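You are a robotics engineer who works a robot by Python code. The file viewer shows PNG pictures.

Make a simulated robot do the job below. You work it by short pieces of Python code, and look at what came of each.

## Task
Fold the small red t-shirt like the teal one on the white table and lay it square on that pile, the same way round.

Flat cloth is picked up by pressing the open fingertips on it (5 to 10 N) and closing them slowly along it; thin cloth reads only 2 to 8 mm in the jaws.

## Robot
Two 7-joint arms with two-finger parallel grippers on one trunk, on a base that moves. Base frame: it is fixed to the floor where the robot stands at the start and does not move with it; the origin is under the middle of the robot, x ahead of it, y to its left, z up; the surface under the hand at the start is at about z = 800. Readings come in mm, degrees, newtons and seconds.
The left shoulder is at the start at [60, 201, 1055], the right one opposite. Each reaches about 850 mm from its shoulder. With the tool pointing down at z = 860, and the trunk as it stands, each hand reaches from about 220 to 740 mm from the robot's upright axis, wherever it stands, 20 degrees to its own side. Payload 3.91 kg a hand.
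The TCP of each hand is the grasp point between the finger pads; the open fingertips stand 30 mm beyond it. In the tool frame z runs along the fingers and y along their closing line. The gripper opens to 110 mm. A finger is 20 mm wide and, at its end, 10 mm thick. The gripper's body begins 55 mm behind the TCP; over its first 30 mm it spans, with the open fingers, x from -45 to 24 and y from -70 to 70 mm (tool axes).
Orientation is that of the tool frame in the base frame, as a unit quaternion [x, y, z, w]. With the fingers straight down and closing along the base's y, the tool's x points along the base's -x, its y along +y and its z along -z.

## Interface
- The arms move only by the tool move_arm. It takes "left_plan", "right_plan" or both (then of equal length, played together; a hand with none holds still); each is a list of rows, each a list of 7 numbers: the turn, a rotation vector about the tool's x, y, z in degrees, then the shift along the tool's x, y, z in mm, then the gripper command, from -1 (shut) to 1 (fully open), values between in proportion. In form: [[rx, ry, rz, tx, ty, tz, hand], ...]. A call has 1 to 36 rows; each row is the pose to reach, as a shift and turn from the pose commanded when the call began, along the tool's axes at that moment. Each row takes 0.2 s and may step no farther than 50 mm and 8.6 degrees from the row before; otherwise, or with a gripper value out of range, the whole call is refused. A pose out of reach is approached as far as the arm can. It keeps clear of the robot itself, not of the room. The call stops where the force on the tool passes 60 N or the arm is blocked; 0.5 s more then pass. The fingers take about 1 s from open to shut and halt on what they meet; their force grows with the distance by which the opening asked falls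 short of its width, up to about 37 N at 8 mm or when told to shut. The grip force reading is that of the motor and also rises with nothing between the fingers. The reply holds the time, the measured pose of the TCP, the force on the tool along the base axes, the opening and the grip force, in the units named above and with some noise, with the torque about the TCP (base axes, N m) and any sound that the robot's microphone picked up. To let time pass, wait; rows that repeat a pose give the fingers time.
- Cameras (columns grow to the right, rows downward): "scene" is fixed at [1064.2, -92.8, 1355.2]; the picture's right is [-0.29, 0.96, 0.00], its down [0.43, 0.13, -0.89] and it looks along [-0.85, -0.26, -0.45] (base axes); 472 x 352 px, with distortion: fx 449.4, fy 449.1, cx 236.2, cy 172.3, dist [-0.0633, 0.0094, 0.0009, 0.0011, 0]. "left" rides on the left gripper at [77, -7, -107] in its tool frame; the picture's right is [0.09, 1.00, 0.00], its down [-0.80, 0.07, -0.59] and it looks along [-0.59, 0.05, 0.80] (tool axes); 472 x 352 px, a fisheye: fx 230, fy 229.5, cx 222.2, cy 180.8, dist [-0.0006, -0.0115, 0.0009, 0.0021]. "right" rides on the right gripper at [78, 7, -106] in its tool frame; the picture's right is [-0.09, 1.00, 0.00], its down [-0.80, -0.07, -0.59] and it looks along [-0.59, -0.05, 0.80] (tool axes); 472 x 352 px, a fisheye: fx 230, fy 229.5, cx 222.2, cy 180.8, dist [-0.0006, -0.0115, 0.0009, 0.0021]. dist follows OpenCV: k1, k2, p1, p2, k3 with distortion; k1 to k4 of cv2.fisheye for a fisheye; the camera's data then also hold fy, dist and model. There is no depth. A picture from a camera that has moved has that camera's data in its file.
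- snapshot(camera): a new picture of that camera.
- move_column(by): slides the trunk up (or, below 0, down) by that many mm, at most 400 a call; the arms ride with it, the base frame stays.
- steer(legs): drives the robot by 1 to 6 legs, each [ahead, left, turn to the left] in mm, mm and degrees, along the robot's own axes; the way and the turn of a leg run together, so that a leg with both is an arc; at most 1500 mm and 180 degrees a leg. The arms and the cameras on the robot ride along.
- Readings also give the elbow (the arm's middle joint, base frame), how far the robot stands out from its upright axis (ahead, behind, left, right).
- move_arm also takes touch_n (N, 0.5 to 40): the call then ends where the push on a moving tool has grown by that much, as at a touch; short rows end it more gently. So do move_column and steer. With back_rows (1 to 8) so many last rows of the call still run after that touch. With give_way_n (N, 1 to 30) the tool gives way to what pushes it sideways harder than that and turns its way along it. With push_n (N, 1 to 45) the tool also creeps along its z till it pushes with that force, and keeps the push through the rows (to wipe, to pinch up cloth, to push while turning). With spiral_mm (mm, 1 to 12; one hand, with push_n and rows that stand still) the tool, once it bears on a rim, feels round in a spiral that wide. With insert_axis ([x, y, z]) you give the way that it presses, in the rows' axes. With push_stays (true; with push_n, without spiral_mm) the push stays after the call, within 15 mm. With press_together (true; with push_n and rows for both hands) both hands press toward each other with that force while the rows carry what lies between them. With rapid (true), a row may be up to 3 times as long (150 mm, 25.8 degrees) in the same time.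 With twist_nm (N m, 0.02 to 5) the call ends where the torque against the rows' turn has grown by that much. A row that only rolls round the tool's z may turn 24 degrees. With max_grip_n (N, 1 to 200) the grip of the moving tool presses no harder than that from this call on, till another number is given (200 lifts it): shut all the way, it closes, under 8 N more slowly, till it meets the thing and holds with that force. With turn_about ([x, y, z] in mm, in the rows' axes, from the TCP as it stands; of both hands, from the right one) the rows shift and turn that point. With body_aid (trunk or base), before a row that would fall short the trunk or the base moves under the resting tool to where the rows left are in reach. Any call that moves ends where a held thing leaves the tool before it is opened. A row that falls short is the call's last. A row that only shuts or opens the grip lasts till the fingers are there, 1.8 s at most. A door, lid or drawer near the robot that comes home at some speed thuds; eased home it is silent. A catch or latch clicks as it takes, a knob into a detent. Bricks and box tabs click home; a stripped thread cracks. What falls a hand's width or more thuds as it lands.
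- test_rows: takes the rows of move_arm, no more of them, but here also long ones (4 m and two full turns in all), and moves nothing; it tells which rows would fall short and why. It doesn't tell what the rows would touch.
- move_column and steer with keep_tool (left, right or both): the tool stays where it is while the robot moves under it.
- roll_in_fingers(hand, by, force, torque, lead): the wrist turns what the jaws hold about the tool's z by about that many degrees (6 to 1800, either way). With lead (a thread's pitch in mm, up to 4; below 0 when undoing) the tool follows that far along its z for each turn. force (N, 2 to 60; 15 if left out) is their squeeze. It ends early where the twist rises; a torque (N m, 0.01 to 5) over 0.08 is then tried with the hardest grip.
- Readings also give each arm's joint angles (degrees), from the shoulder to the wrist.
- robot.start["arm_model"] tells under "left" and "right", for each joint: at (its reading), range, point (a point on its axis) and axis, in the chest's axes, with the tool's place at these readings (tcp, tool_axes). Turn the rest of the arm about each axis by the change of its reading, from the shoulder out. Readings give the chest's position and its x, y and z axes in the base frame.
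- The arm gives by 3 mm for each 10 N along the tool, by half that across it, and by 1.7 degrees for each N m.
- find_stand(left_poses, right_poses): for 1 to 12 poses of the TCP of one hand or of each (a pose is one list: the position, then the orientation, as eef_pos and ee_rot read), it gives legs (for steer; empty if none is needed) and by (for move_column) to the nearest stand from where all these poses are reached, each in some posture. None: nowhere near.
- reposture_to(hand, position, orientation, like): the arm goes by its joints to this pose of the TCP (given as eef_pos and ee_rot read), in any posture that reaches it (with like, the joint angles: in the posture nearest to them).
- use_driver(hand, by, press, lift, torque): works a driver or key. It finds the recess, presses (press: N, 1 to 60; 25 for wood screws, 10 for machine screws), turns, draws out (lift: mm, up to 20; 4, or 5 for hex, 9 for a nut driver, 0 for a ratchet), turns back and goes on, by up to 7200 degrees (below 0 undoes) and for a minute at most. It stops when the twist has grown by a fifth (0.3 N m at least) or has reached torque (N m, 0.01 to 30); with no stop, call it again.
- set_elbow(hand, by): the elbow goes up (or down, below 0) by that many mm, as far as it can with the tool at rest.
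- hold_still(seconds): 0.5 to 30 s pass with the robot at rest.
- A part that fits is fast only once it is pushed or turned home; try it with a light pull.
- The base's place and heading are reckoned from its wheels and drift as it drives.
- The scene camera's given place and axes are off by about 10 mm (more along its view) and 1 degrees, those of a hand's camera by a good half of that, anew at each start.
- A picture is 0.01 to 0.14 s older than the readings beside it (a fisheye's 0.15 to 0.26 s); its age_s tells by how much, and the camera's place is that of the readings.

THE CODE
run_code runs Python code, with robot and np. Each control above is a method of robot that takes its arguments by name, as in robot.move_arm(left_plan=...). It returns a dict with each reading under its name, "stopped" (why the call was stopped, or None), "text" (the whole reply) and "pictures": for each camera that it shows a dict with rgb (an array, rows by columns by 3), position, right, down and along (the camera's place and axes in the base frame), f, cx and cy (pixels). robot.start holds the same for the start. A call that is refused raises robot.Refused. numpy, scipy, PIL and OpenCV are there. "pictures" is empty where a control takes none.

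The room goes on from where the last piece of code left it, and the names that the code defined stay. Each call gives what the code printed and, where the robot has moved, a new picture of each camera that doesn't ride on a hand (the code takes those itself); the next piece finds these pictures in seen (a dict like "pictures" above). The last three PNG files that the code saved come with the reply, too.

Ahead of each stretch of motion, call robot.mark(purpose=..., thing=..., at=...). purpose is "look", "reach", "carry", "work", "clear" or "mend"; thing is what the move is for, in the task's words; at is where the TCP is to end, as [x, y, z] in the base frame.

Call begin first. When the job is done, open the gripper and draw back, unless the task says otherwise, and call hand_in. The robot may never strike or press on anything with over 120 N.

Request:
begin()

```text
The code runs in /workdir/runs/start0.
t: 0.0
left_eef_pos: [375.4, -42.8, 1143.6]
left_ee_rot: [0.0, 1.0, 0.001, -0.001]
left_contact_force: [0.0, 0.0, 0.0]
left_wrist_torque: [0.0, 0.0, 0.0]
left_opening: 109.8
left_grasp_force: 0.0
left_joint angles: [-48.5, 28.5, -3.2, 80.9, -12.4, 85.3, 48.2]
left_elbow: [167.0, 190.0, 1375.0]
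right_eef_pos: [272.7, -421.5, 1157.1]
right_ee_rot: [-0.001, 1.0, 0.001, -0.003]
right_contact_force: [0.0, 0.0, 0.0]
right_wrist_torque: [0.0, 0.0, 0.0]
right_opening: 109.8
right_grasp_force: 0.0
right_joint angles: [33.2, -12.9, 6.0, 96.3, -16.5, 87.4, -27.9]
right_elbow: [-3.0, -275.0, 1378.0]
trunk travel left (down, up): [-499.0, 91.0]
robot x, y, heading: [-1.0, 1.4, -0.0]
stands out: [430.0, 290.0, 300.0, 490.0]
chest position: [1.1, -1.0, 1054.3]
chest axes: [[1.0, 0.0, -0.001], [0.0, 1.0, 0.0009], [0.001, -0.0009, 1.0]]
at 0 s; pictures: scene
```

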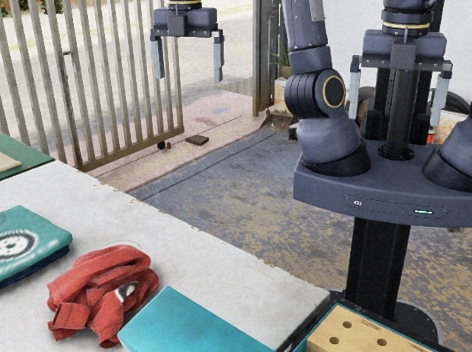

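```python
from PIL import Image
import cv2
print(robot.start.keys())
def save(p,name,s=2):
    im=Image.fromarray(p['rgb']); im=im.resize((im.width*s,im.height*s),Image.LANCZOS); im.save(name)
P={}
for c in ['scene','left','right']:
    r=robot.snapshot(camera=c)
    p=r['pictures'][c]; P[c]=p
    print(c,{k:v for k,v in p.items() if k!='rgb'})
    save(p,c+'0.png',2)
print(robot.start['arm_model'])
```

```text
dict_keys(['stopped', 'text', 't', 'left_eef_pos', 'left_ee_rot', 'left_contact_force', 'left_wrist_torque', 'left_opening', 'left_grasp_force', 'left_joint angles', 'left_elbow', 'right_eef_pos', 'right_ee_rot', 'right_contact_force', 'right_wrist_torque', 'right_opening', 'right_grasp_force', 'right_joint angles', 'right_elbow', 'trunk travel left (down, up)', 'robot x, y, heading', 'stands out', 'chest position', 'chest axes', 'pictures', 'arm_model'])
scene {'position': array([1064.2,  -92.8, 1355.2]), 'right': array([-0.2938,  0.9559,  0.    ]), 'down': array([ 0.4346,  0.1336, -0.8907]), 'along': array([-0.8513, -0.2617, -0.4547]), 'f': 449.4, 'cx': 236.2, 'cy': 172.3, 'fy': 449.1, 'dist': array([-0.0633,  0.0094,  0.0009,  0.0011,  0.    ]), 'model': 'radial', 'age_s': 0.046}
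left {'position': array([ 298.3,  -49.2, 1250.9]), 'right': array([-0.0886,  0.996 ,  0.001 ]), 'down': array([0.801 , 0.0706, 0.5945]), 'along': array([ 0.5921,  0.0535, -0.8041]), 'f': 230.0, 'cx': 222.2, 'cy': 180.8, 'fy': 229.5, 'dist': array([-0.0006, -0.0115,  0.0009,  0.0021]), 'model': 'fisheye', 'age_s': 0.234}
right {'position': array([ 195.7, -414.1, 1264.3]), 'right': array([0.0852, 0.9963, 0.0012]), 'down': array([ 0.8036, -0.0695,  0.5912]), 'along': array([ 0.5891, -0.0494, -0.8066]), 'f': 230.0, 'cx': 222.2, 'cy': 180.8, 'fy': 229.5, 'dist': array([-0.0006, -0.0115,  0.0009,  0.0021]), 'model': 'fisheye', 'age_s': 0.224}
{'left': {'at': [-48.52, 28.51, -3.19, 80.94, -12.42, 85.3, 48.15], 'range': [[-129.0, 129.0], [-84.0, 118.0], [-147.0, 147.0], [2.0, 152.0], [-164.0, 164.0], [-115.0, 115.0], [-172.0, 172.0]], 'point': [[59.1, 147.0, -151.0], [58.9, 202.4, 0.1], [90.9, 198.9, 96.3], [165.5, 191.0, 320.7], [231.9, 116.8, 312.6], [372.9, -40.7, 295.3], [373.0, -40.7, 225.3]], 'axis': [[-0.001, 0.3438, 0.9391], [0.7494, 0.622, -0.2269], [-0.3152, 0.0337, -0.9484], [0.7158, 0.6646, -0.2143], [-0.665, 0.7424, 0.0813], [0.7449, 0.6672, 0.0001], [-0.0005, 0.0004, 1.0]], 'slides': [False, False, False, False, False, False, False], 'tcp': [373.0, -40.8, 90.3], 'tool_axes': [[-1.0, 0.0, -0.0005], [0.0, 1.0, -0.0004], [0.0005, -0.0004, -1.0]]}, 'right': {'at': [33.18, -12.94, 5.98, 96.34, -16.48, 87.45, -27.92], 'range': [[-129.0, 129.0], [-84.0, 118.0], [-147.0, 147.0], [2.0, 152.0], [-164.0, 164.0], [-115.0, 115.0], [-172.0, 172.0]], 'point': [[59.1, -145.4, -150.8], [58.9, -200.4, 0.5], [39.8, -222.6, 97.6], [-4.7, -274.2, 324.1], [83.5, -320.7, 319.4], [271.0, -419.5, 309.3], [270.8, -419.5, 239.3]], 'axis': [[0.001, 0.342, -0.9397], [0.5469, 0.7865, 0.2868], [-0.1884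, -0.2182, 0.9576], [0.459, 0.8424, 0.2823], [0.8837, -0.4656, -0.0475], [0.4661, 0.8847, -0.0011], [-0.0032, 0.0004, -1.0]], 'slides': [False, False, False, False, False, False, False], 'tcp': [270.3, -419.4, 104.3], 'tool_axes': [[-1.0, -0.0024, 0.0032], [-0.0024, 1.0, 0.0004], [-0.0032, 0.0004, -1.0]]}}
at 0 s; pictures: scene0.png, left0.png, right0.png
```

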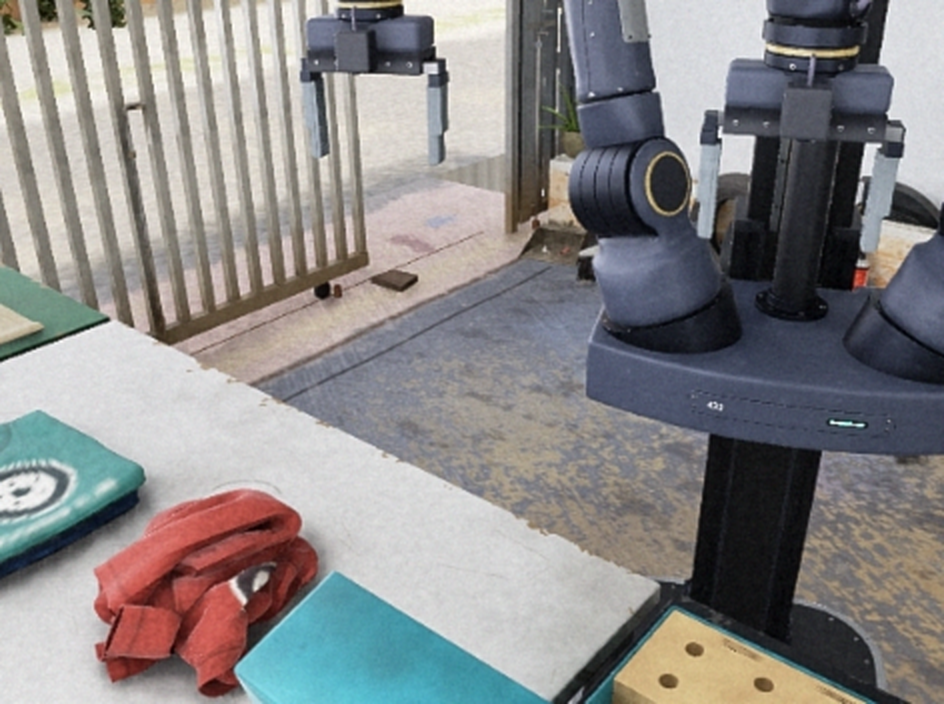

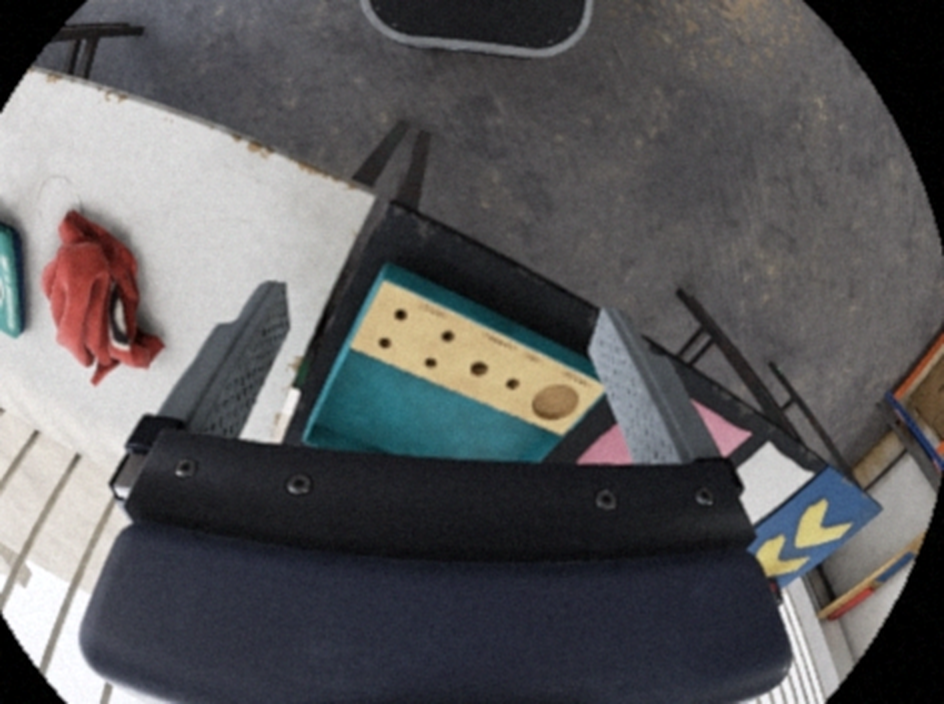

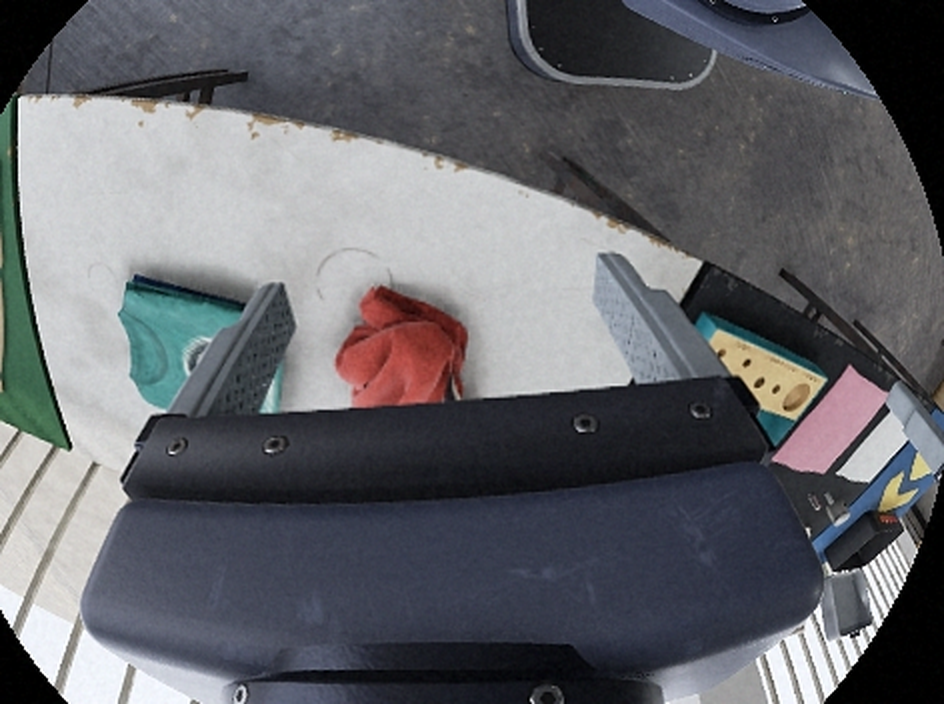

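```python
from scipy.spatial.transform import Rotation as Rot
from PIL import ImageDraw
def proj(p,X):
    X=np.asarray(X,float); d=X-p['position']
    x=d@p['right']; y=d@p['down']; z=d@p['along']
    k=p['dist']
    if p['model']=='fisheye':
        r=np.hypot(x,y); th=np.arctan2(r,z)
        td=th*(1+k[0]*th**2+k[1]*th**4+k[2]*th**6+k[3]*th**8)
        s=td/np.maximum(r,1e-9)
        u=p['f']*x*s+p['cx']; v=p['fy']*y*s+p['cy']
        ok=th<1.45
    else:
        zz=np.maximum(z,1e-6); a=x/zz;b=y/zz;r2=a*a+b*b
        c=1+k[0]*r2+k[1]*r2**2+k[4]*r2**3
        u=p['f']*(a*c+2*k[2]*a*b+k[3]*(r2+2*a*a))+p['cx']; v=p['fy']*(b*c+k[2]*(r2+2*b*b)+2*k[3]*a*b)+p['cy']
        ok=(z>0)&(r2<1)
    return np.stack([np.where(ok,u,-100),np.where(ok,v,-100)],-1)
def ray(p,u,v):
    K=np.array([[p['f'],0,p['cx']],[0,p['fy'],p['cy']],[0,0,1]])
    pt=np.array([[[u,v]]],float)
    if p['model']=='fisheye':
        a=(u-p['cx'])/p['f'];b=(v-p['cy'])/p['fy'];td=np.hypot(a,b);th=td;k=p['dist']
        for i in range(30): th=td/(1+k[0]*th**2+k[1]*th**4+k[2]*th**6+k[3]*th**8)
        l=np.array([np.sin(th)*a/max(td,1e-9),np.sin(th)*b/max(td,1e-9),np.cos(th)])
    else:
        a,b=cv2.undistortPoints(pt,K,np.array(p['dist']))[0,0]; l=np.array([a,b,1])
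    d=l[0]*p['right']+l[1]*p['down']+l[2]*p['along']; return d/np.linalg.norm(d)
def onz(p,u,v,z=800):
    d=ray(p,u,v); return p['position']+d*(z-p['position'][2])/d[2]
def tri(obs):
    A=np.zeros((3,3));b=np.zeros(3)
    for p,u,v in obs:
        d=ray(p,u,v);M=np.eye(3)-np.outer(d,d);A+=M;b+=M@p['position']
    X=np.linalg.solve(A,b)
    return X,[round(float(np.linalg.norm(np.cross(X-p['position'],ray(p,u,v)))),1) for p,u,v in obs]
def ortho(p,name,xr=(100,900),yr=(-1000,200),z=800,s=1.0,grid=100,pts=None):
    # image up = +x, image left = +y
    xs=np.arange(xr[1],xr[0],-1/s); ys=np.arange(yr[1],yr[0],-1/s)
    X,Y=np.meshgrid(xs,ys,indexing='ij')
    uv=proj(p,np.stack([X,Y,np.full_like(X,z)],-1)).astype(np.float32)
    im=cv2.remap(p['rgb'],uv[...,0],uv[...,1],cv2.INTER_CUBIC)
    I=Image.fromarray(im); D=ImageDraw.Draw(I,'RGBA')
    if grid:
        for x in np.arange(np.ceil(xr[0]/grid)*grid,xr[1]+1,grid):
            D.line([(0,(xr[1]-x)*s),(I.width,(xr[1]-x)*s)],fill=(255,255,0,90)); D.text((2,(xr[1]-x)*s+1),str(int(x)),fill=(0,0,255,255))
        for y in np.arange(np.ceil(yr[0]/grid)*grid,yr[1]+1,grid):
            D.line([((yr[1]-y)*s,0),((yr[1]-y)*s,I.height)],fill=(255,255,0,90)); D.text(((yr[1]-y)*s+2,2),str(int(y)),fill=(0,0,255,255))
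    if pts is not None:
        for q in pts:
            c=((yr[1]-q[1])*s,(xr[1]-q[0])*s); D.ellipse([c[0]-3,c[1]-3,c[0]+3,c[1]+3],outline=(0,255,0,255))
    if name: I.save(name)
    return I
for c in P: ortho(P[c],'o_'+c+'.png',xr=(0,900),yr=(-1100,200),s=0.9)
```

```text
at 0 s; pictures: o_scene.png, o_left.png, o_right.png
```

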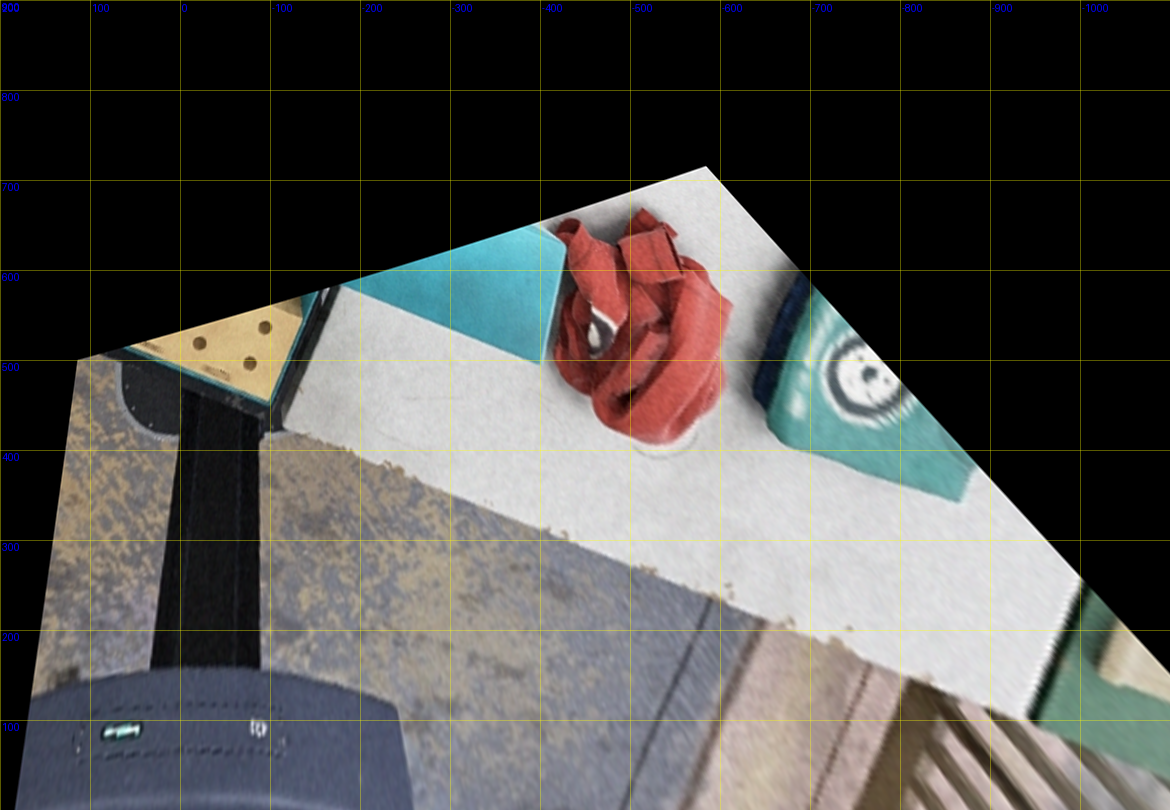

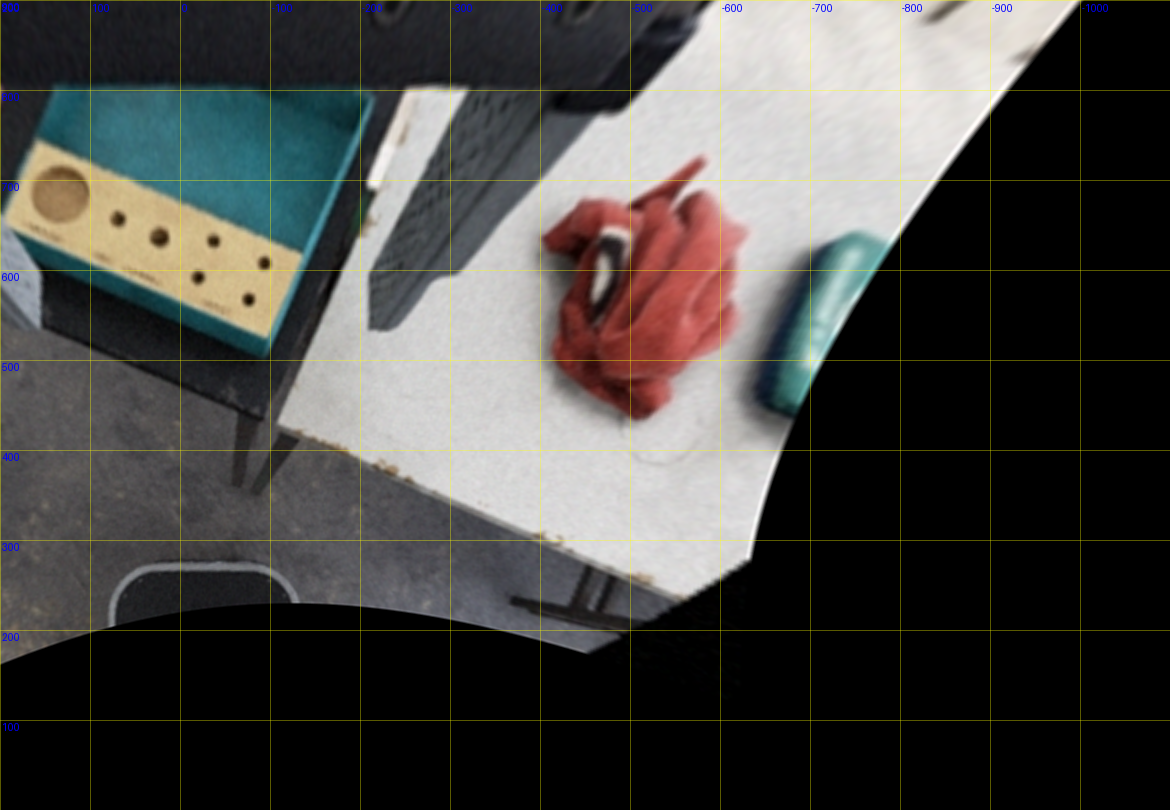

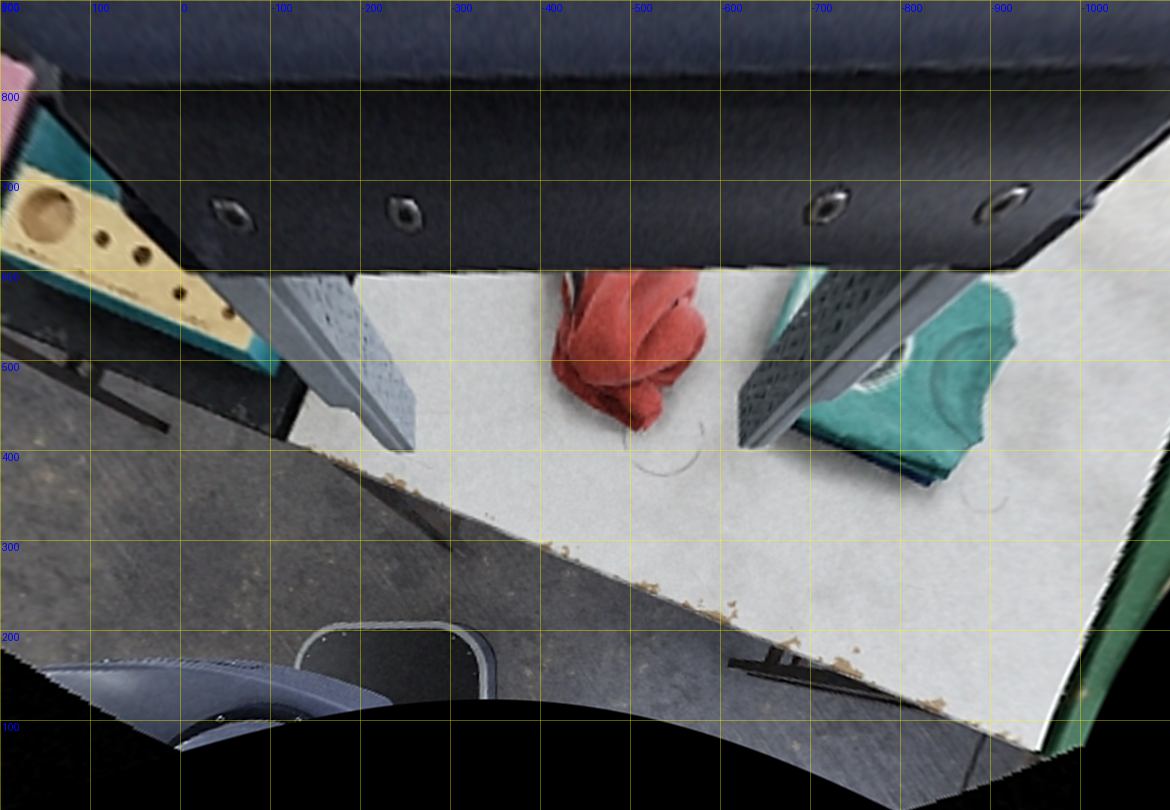

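```python
def crop(p,box,name,s=5):
    im=Image.fromarray(p['rgb']).crop(box); im.resize((im.width*s,im.height*s),Image.BICUBIC).save(name)
def avg(c,n=6):
    ps=[robot.snapshot(camera=c)['pictures'][c] for i in range(n)]
    p=dict(ps[-1]); p['rgb']=np.mean([q['rgb'].astype(float) for q in ps],0).round().astype(np.uint8); return p
for c in P: P[c]=avg(c)
crop(P['scene'],(0,170,260,352),'a.png',4)
crop(P['left'],(0,80,200,250),'b.png',5)
crop(P['right'],(30,100,260,230),'c.png',5)
```

```text
at 0 s; pictures: a.png, b.png, c.png
```

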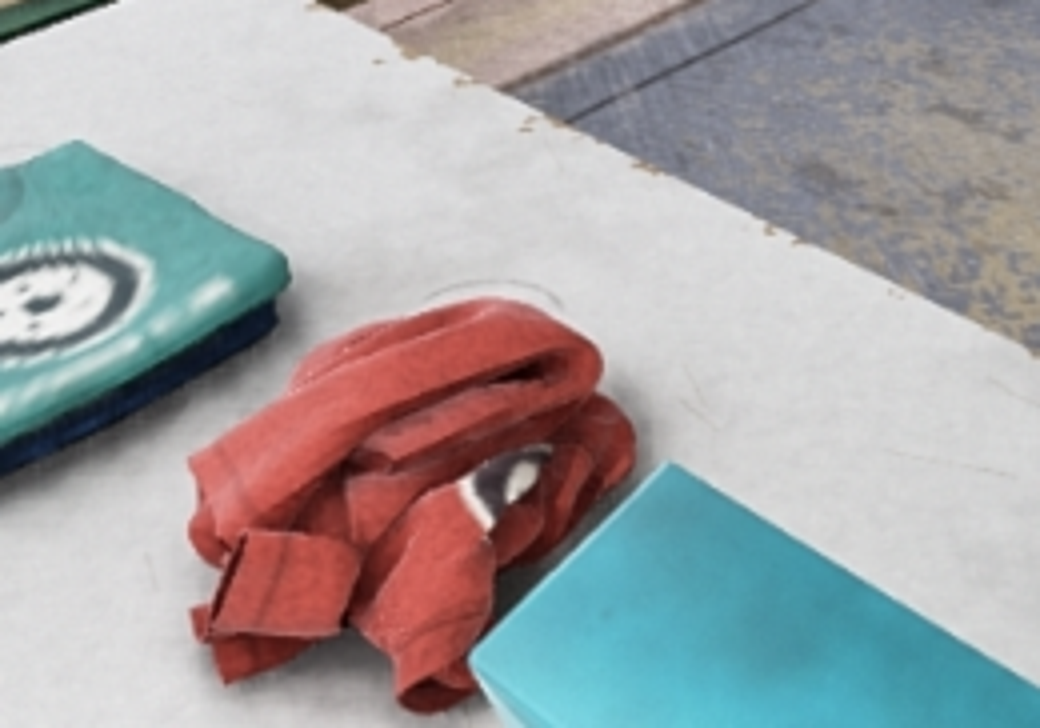

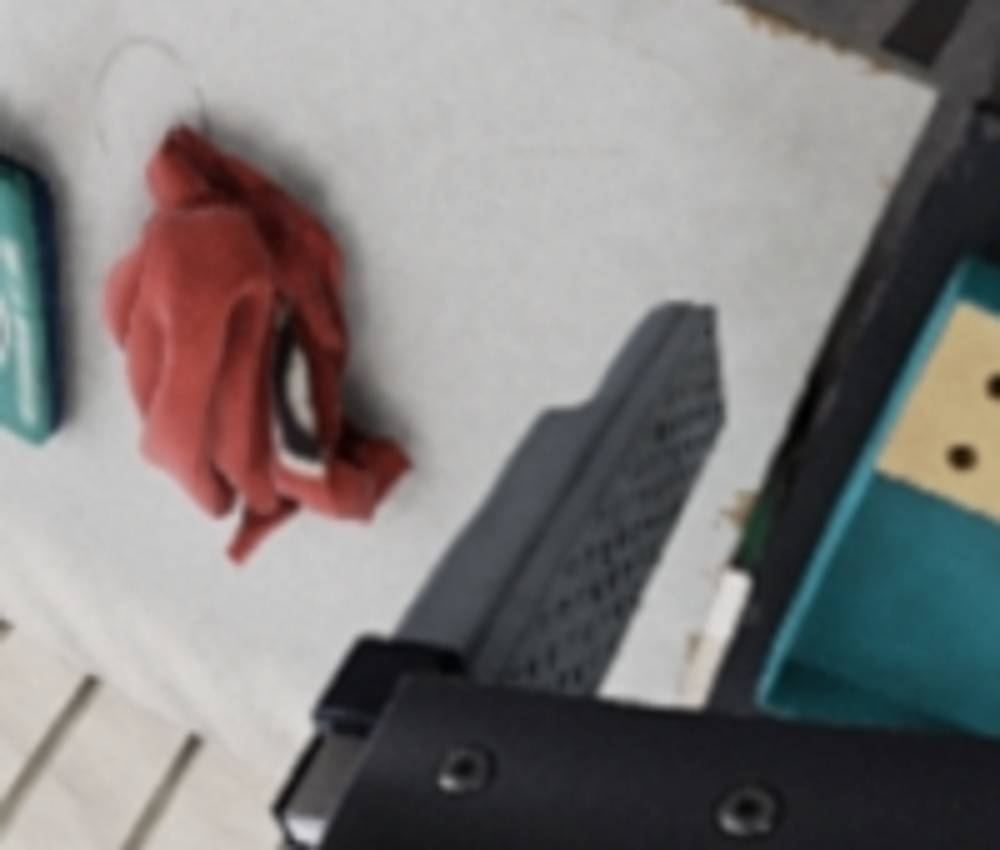

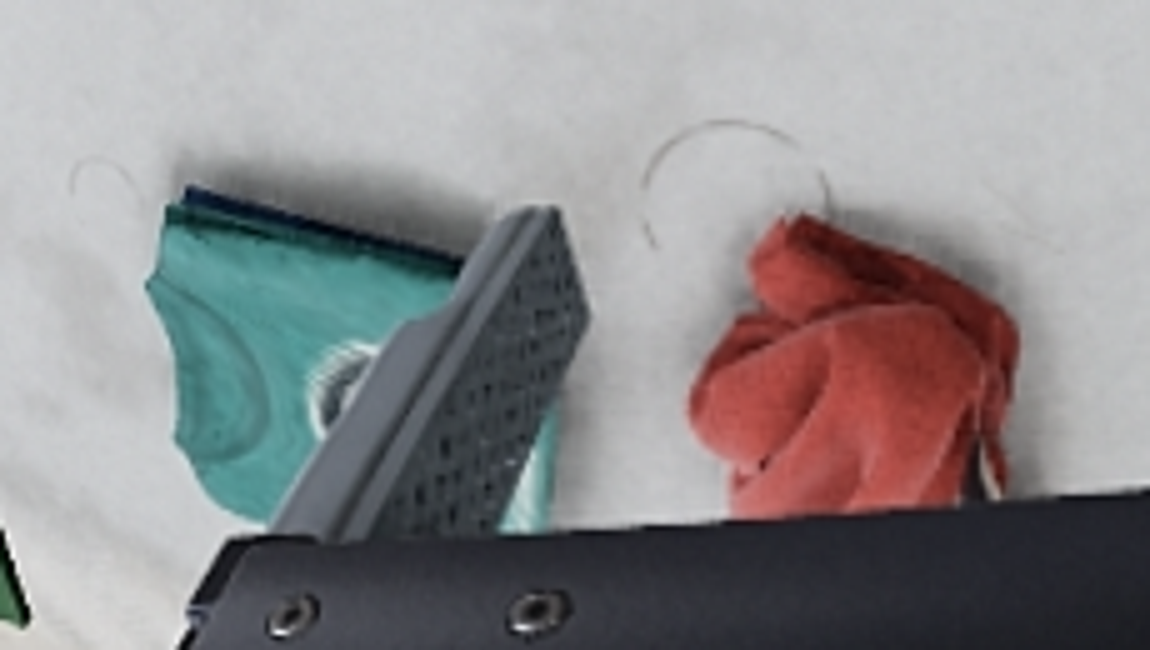

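```python
robot.mark(purpose="reach",thing="red t-shirt",at=[372,-487,1144])
r=robot.steer(legs=[[99,-296,-22]])
print(r['text'])
for c in P: P[c]=avg(c,4)
save(P['left'],'a.png');save(P['right'],'b.png')
```

```text
t: 2.5
left_eef_pos: [365.2, -488.4, 1143.3]
left_ee_rot: [0.197, 0.98, 0.002, -0.001]
left_contact_force: [-0.1, 0.1, 0.0]
left_wrist_torque: [-0.01, -0.01, 0.01]
left_opening: 109.8
left_grasp_force: 0.2
left_joint angles: [-48.5, 28.7, -3.2, 80.8, -12.4, 85.4, 48.1]
left_elbow: [262.0, -194.0, 1375.0]
right_eef_pos: [124.3, -798.1, 1156.8]
right_ee_rot: [0.195, 0.981, 0.002, -0.003]
right_contact_force: [0.3, -0.1, 0.3]
right_wrist_torque: [0.02, 0.05, -0.01]
right_opening: 109.8
right_grasp_force: 0.0
right_joint angles: [33.2, -12.8, 5.9, 96.2, -16.5, 87.5, -27.9]
right_elbow: [-74.0, -557.0, 1378.0]
trunk travel left (down, up): [-499.0, 91.0]
robot x, y, heading: [34.5, -305.1, -22.5]
stands out: [430.0, 290.0, 300.0, 490.0]
chest position: [35.7, -305.1, 1054.3]
chest axes: [[0.9227, -0.3855, -0.0011], [0.3855, 0.9227, 0.0012], [0.0006, -0.0015, 1.0]]
at 2 s; pictures: scene, a.png, b.png
```

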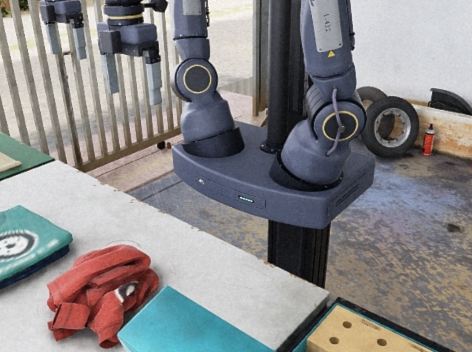

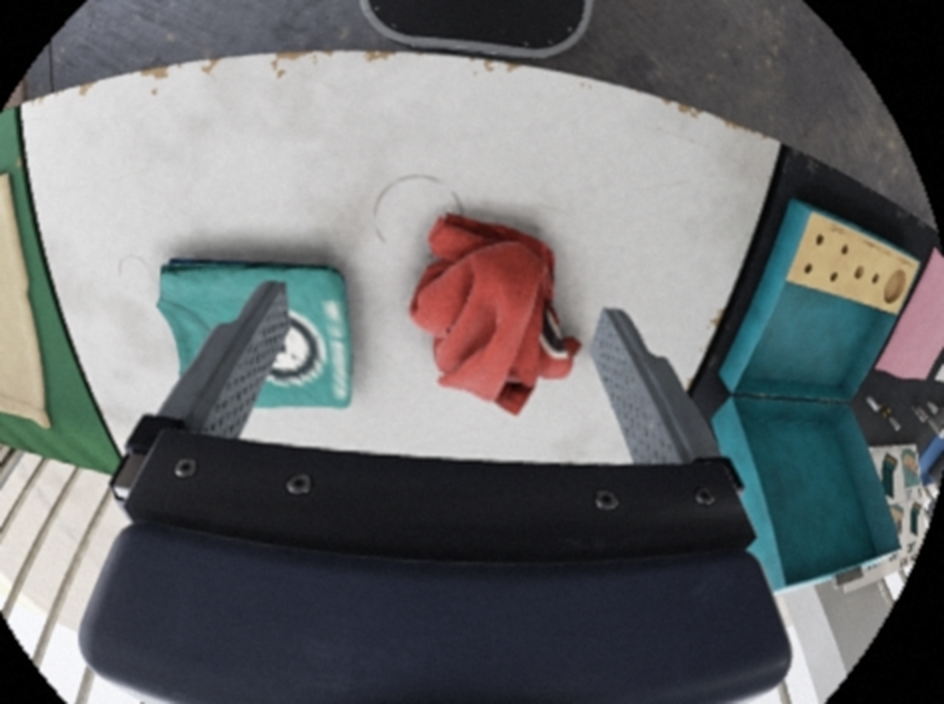

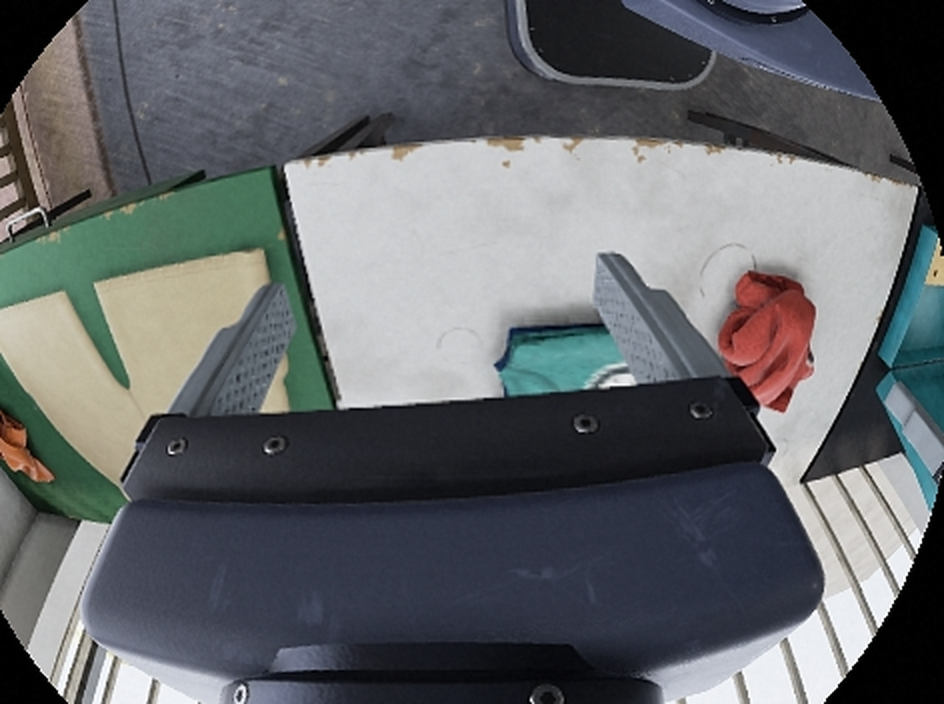

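```python
O=np.array([34.5,-305.1,0]); RW=Rot.from_euler('z',-22.5,degrees=True); MW=RW.as_matrix()
def toW(X): return (np.asarray(X,float)-O)@MW
def toB(X): return np.asarray(X,float)@MW.T+O
def camW(p):
    q=dict(p); q['position']=toW(p['position'])
    for k in ['right','down','along']: q[k]=np.asarray(p[k])@MW
    return q
def shot(c,n=4): return camW(avg(c,n))
H={}
for c in P: H[c+'1']=camW(P[c]); ortho(H[c+'1'],'o_'+c+'.png',xr=(200,950),yr=(-700,500),s=0.9)
last=r
def pose(h,r=None):
    r=r or last
    return toW(r[h+'_eef_pos']), RW.inv()*Rot.from_quat(r[h+'_ee_rot'])
print(pose('left')[0],pose('right')[0],H['scene1']['position'])
```

```text
[ 375.67283455  -42.79370723 1143.3       ] [ 271.62731418 -421.1076373  1156.8       ] [ 870.07506194  590.18875506 1355.2       ]
at 2 s; pictures: o_scene.png, o_left.png, o_right.png
```

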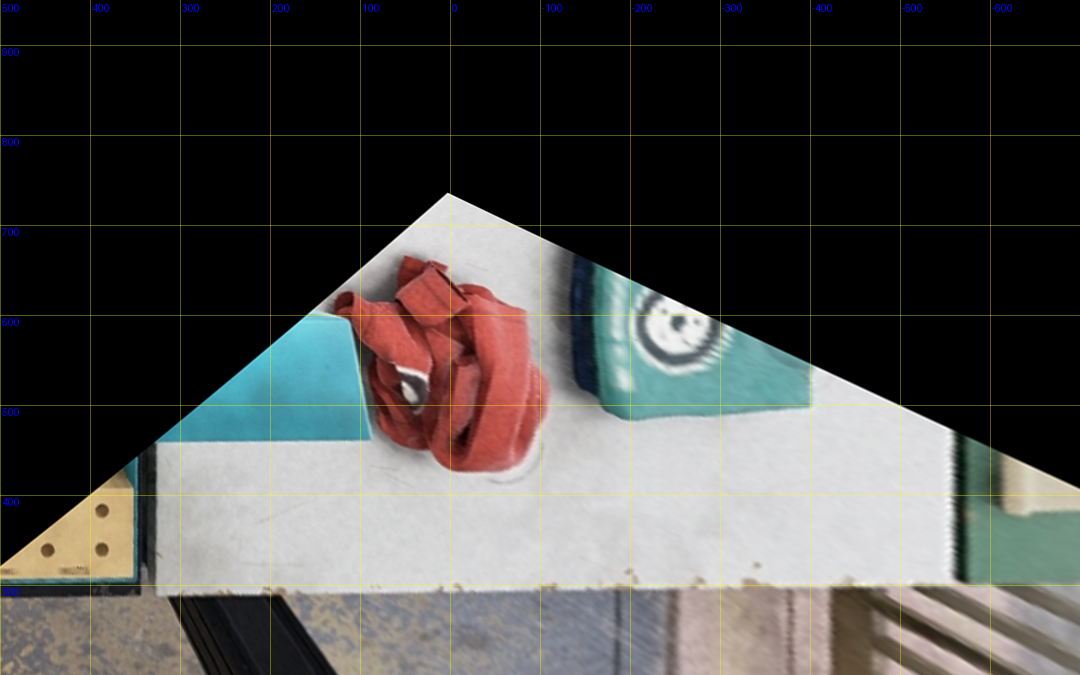

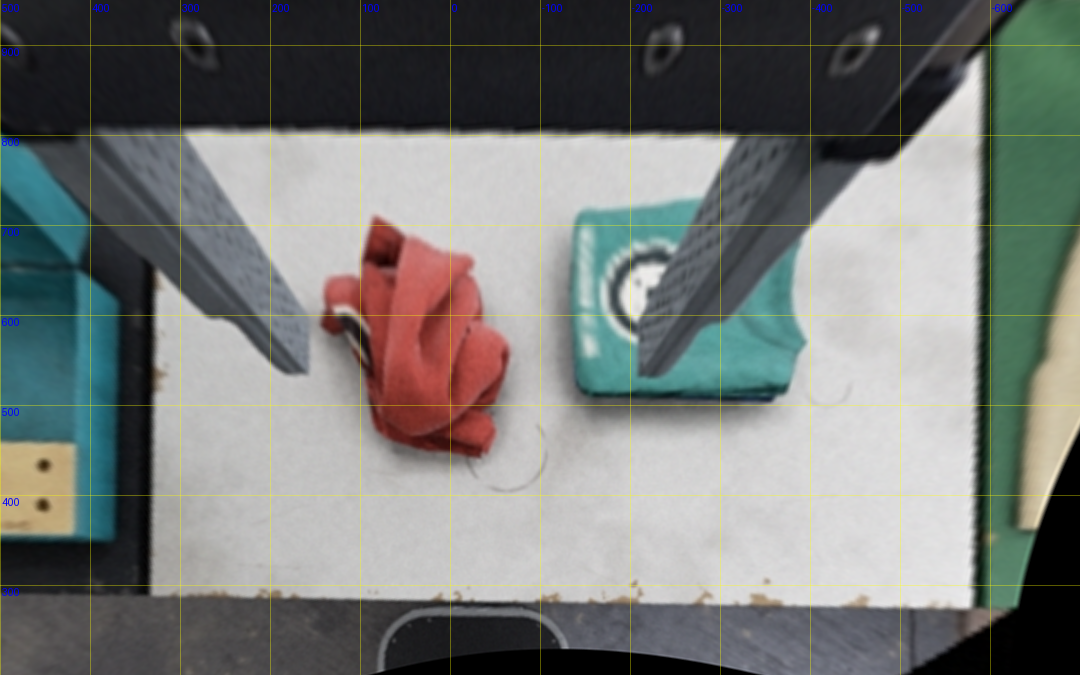

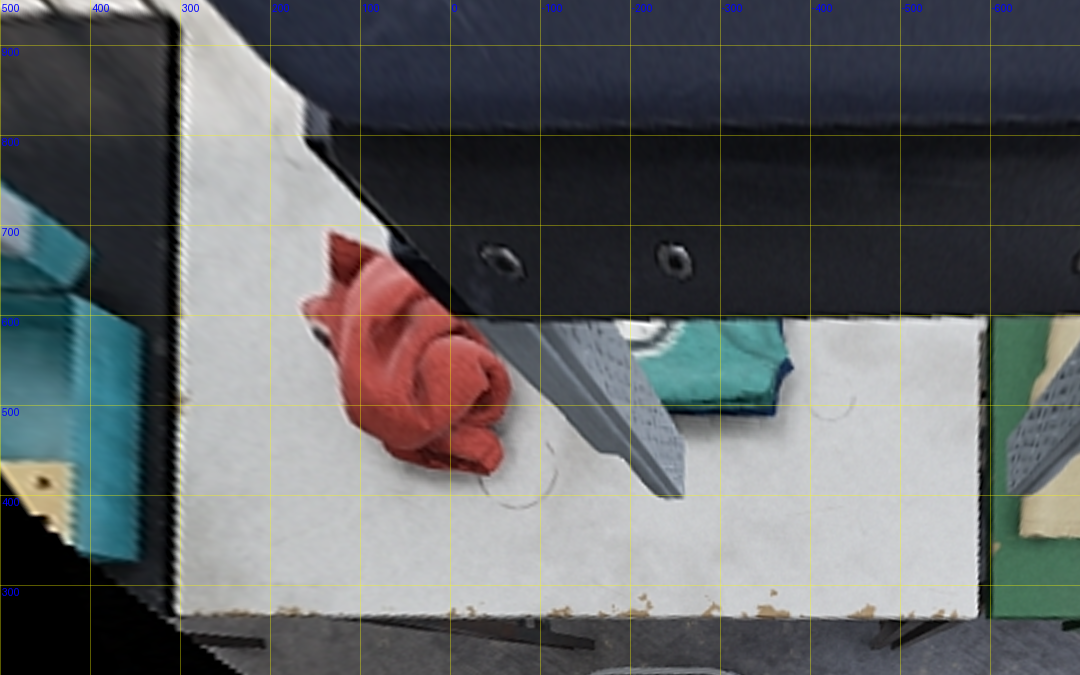

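```python
from scipy.spatial.transform import Slerp
from scipy.interpolate import PchipInterpolator
R0=Rot.from_euler('y',180,degrees=True)
def ori(yaw=0,pitch=0,roll=0):
    return Rot.from_euler('z',yaw,degrees=True)*Rot.from_euler('y',-pitch,degrees=True)*Rot.from_euler('x',roll,degrees=True)*R0
CMD={h:pose(h) for h in ['left','right']}; GR={'left':1.0,'right':1.0}
def g_of(mm): return float(np.clip(mm/55.-1,-1,1))
def rows_from(h,path):
    p0,r0=CMD[h]; out=[]
    for p,r_,g in path:
        out.append(list(map(float,np.r_[(r0.inv()*r_).as_rotvec(degrees=True),r0.inv().apply(np.asarray(p,float)-p0),g])))
    return out
def plan(wps,step=35,astep=7,n=None,ease=True):
    # wps: dict hand -> list of (pos,rot,grip), same count for each hand; smooth path through them
    full={}
    for h,w in wps.items():
        L=[(CMD[h][0],CMD[h][1],GR[h])]
        for p,r_,g in w: L.append((L[-1][0] if p is None else np.asarray(p,float), L[-1][1] if r_ is None else r_, L[-1][2] if g is None else g))
        full[h]=L
    m=len(L); d=[]
    for i in range(1,m):
        d.append(max(max(np.linalg.norm(L[i][0]-L[i-1][0])/step,np.degrees((L[i-1][1].inv()*L[i][1]).magnitude())/astep,0.05) for L in full.values()))
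    T=np.r_[0,np.cumsum(d)]
    N=n or max(1,int(np.ceil(T[-1]))+(1 if ease and T[-1]>2 else 0))
    while True:
        s=np.arange(1,N+1)/N
        if ease and N>3: s=0.65*s+0.35*(3*s**2-2*s**3)
        t=np.clip(s*T[-1],0,T[-1]); out={}; ok=True
        for h,L in full.items():
            pp=PchipInterpolator(T,np.array([l[0] for l in L]))(t); rr=Slerp(T,Rot.concatenate([l[1] for l in L]))(t); gg=np.interp(t,T,[l[2] for l in L])
            out[h]=[(pp[i],rr[i],float(gg[i])) for i in range(N)]
            prev=L[0]
            for q in out[h]:
                if np.linalg.norm(q[0]-prev[0])>49 or np.degrees((prev[1].inv()*q[1]).magnitude())>8.4: ok=False
                prev=q
        if ok: return out
        N+=1
def status(r=None):
    r=r or last
    for h in ['left','right']:
        p,q=pose(h,r); M=q.as_matrix()
        print(h,p.round(1),'z',M[:,2].round(2),'y',M[:,1].round(2),'F',(np.array(r[h+'_contact_force'])@MW).round(1),'open',r[h+'_opening'],'grip',r[h+'_grasp_force'],'J',r[h+'_joint angles'])
    print('t',r['t'],'stopped',r['stopped'],'trunk',r.get('trunk travel left (down, up)'))
def run(paths,quiet=False,**kw):
    global last
    N=len(next(iter(paths.values())))
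    for a in range(0,N,36):
        sub={h:v[a:a+36] for h,v in paths.items()}
        r=robot.move_arm(**{h+'_plan':rows_from(h,v) for h,v in sub.items()},**kw); last=r
        for h,v in sub.items():
            pm,rm=pose(h)
            if r['stopped'] or 'push_n' in kw or np.linalg.norm(pm-v[-1][0])>8: CMD[h]=(pm,rm)
            else: CMD[h]=(v[-1][0],v[-1][1])
            GR[h]=v[-1][2]
        extra=[l for l in r['text'].split('\n') if not l.startswith(('left_','right_','t:','trunk travel','robot x','stands out','chest'))]
        if extra: print('NOTE',extra)
        if r['stopped']: break
    if not quiet: status()
    return r
def go(left=None,right=None,step=35,astep=7,n=None,ease=True,hold=0,quiet=False,**kw):
    w={h:v for h,v in (('left',left),('right',right)) if v is not None}
    pl=plan(w,step,astep,n,ease)
    for h in pl: pl[h]+= [pl[h][-1]]*hold
    return run(pl,quiet,**kw)
def test(left=None,right=None,**kw):
    w={h:v for h,v in (('left',left),('right',right)) if v is not None}
    pl=plan(w,**kw); N=len(next(iter(pl.values())))
    idx=np.unique(np.linspace(0,N-1,min(N,36)).round().astype(int))
    r=robot.test_rows(**{h+'_plan':rows_from(h,[v[i] for i in idx]) for h,v in pl.items()}); print(N,'rows;',r['text'])
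def mark(purpose,thing,at): robot.mark(purpose=purpose,thing=thing,at=[float(x) for x in toB(at).round()])
mark('reach','red t-shirt',[560,-250,1090])
go(left=[([520,130,1080],ori(0),1)],right=[([570,-250,1080],ori(0),1)])
H['l2']=shot('left');H['r2']=shot('right')
ortho(H['l2'],'a.png',xr=(400,800),yr=(-200,250),z=840,s=2,grid=50)
ortho(H['r2'],'b.png',xr=(400,800),yr=(-450,200),z=840,s=1.8,grid=50)
save(H['r2'],'c.png')
```

```text
NOTE ["left joints allow a turn about the tool's z of: [210.0, -200.0]", "right joints allow a turn about the tool's z of: [170.0, -190.0]"]
left [ 519.2  131.  1080.2] z [-0.  0. -1.] y [0. 1. 0.] F [ 0.1  0.3 -0.2] open 109.8 grip 0.0 J [-23.6, 32.6, -9.4, 74.7, -14.6, 78.9, 19.0]
right [ 569.8 -249.2 1080.9] z [ 0. -0. -1.] y [-0.  1. -0.] F [ 0.3 -0.2  0. ] open 109.8 grip 0.0 J [6.1, 37.1, 19.2, 61.0, -31.4, 87.5, 12.0]
t 6.0 stopped None trunk [-499.0, 91.0]
at 6 s; pictures: scene, a.png, b.png, c.png
```

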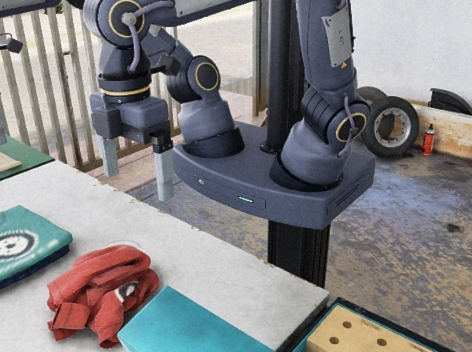

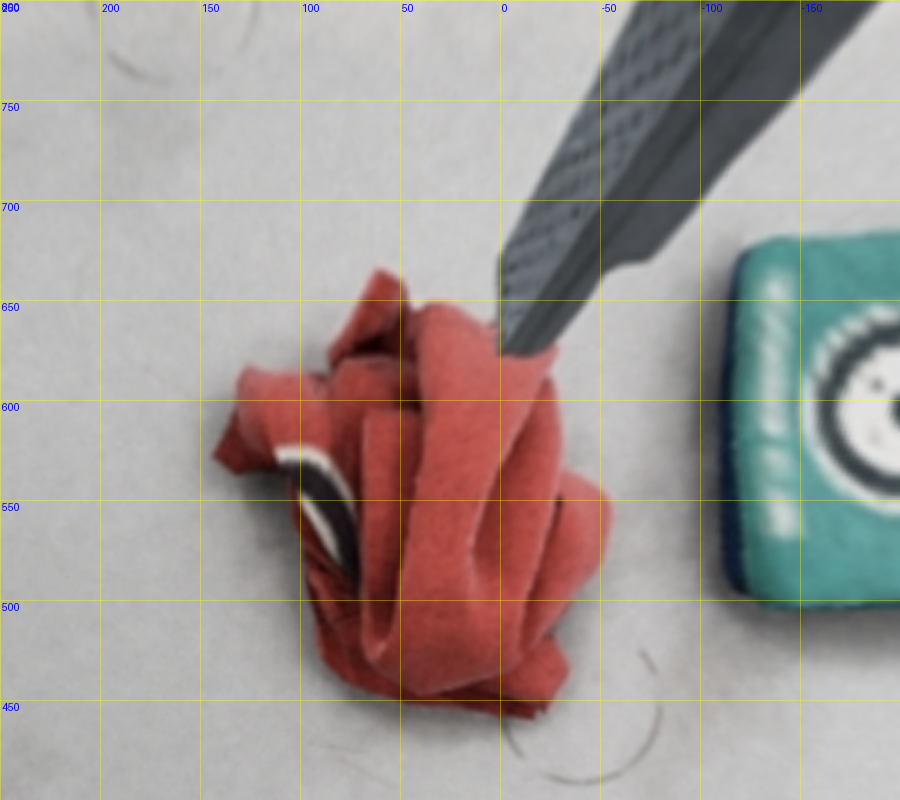

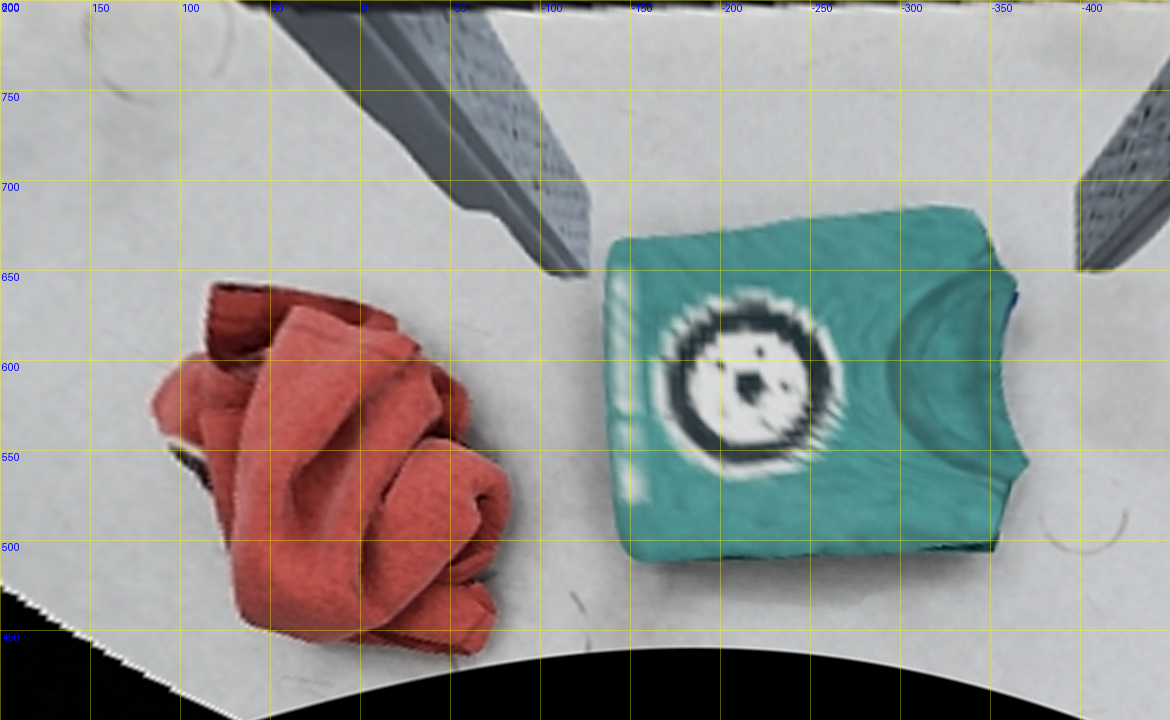

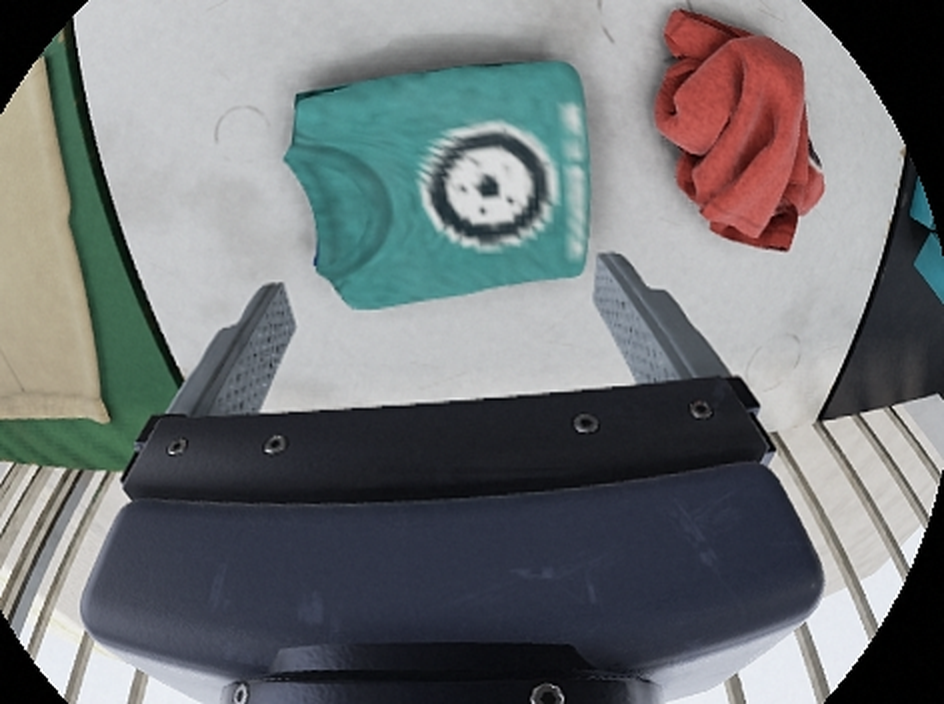

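```python
mark('reach','red t-shirt',[630,10,1000])
go(left=[([470,230,1080],ori(0),1)],right=[([630,10,1000],ori(0,-12),0.2)])
H['r3']=shot('right',6);H['l3']=shot('left')
ortho(H['r3'],'a.png',xr=(420,720),yr=(-120,180),z=840,s=3,grid=50)
save(H['r3'],'b.png')
```

```text
NOTE ['right hand out of reach, approached as far as the arm can: row 9 (row 9: joint 4, 6 at its end (1 is at the shoulder); short by 24.0 mm and 1.0 degrees)', "left joints allow a turn about the tool's z of: [190.0, -220.0]", "right joints allow a turn about the tool's z of: [150.0, -190.0]"]
left [ 468.2  231.5 1080.5] z [-0. -0. -1.] y [ 0.  1. -0.] F [ 0.   0.  -0.1] open 109.8 grip 0.1 J [-16.7, 19.3, -12.2, 88.0, -16.6, 75.5, 9.6]
right [ 624.9  -10.1 1008. ] z [-0.19 -0.   -0.98] y [ 0.  1. -0.] F [ 0.7 -0.5 -0.3] open 66.1 grip 0.0 J [-20.7, 81.1, 17.0, 3.7, -32.3, 112.6, 19.9]
t 9.2 stopped None trunk [-499.0, 91.0]
at 9 s; pictures: scene, a.png, b.png
```

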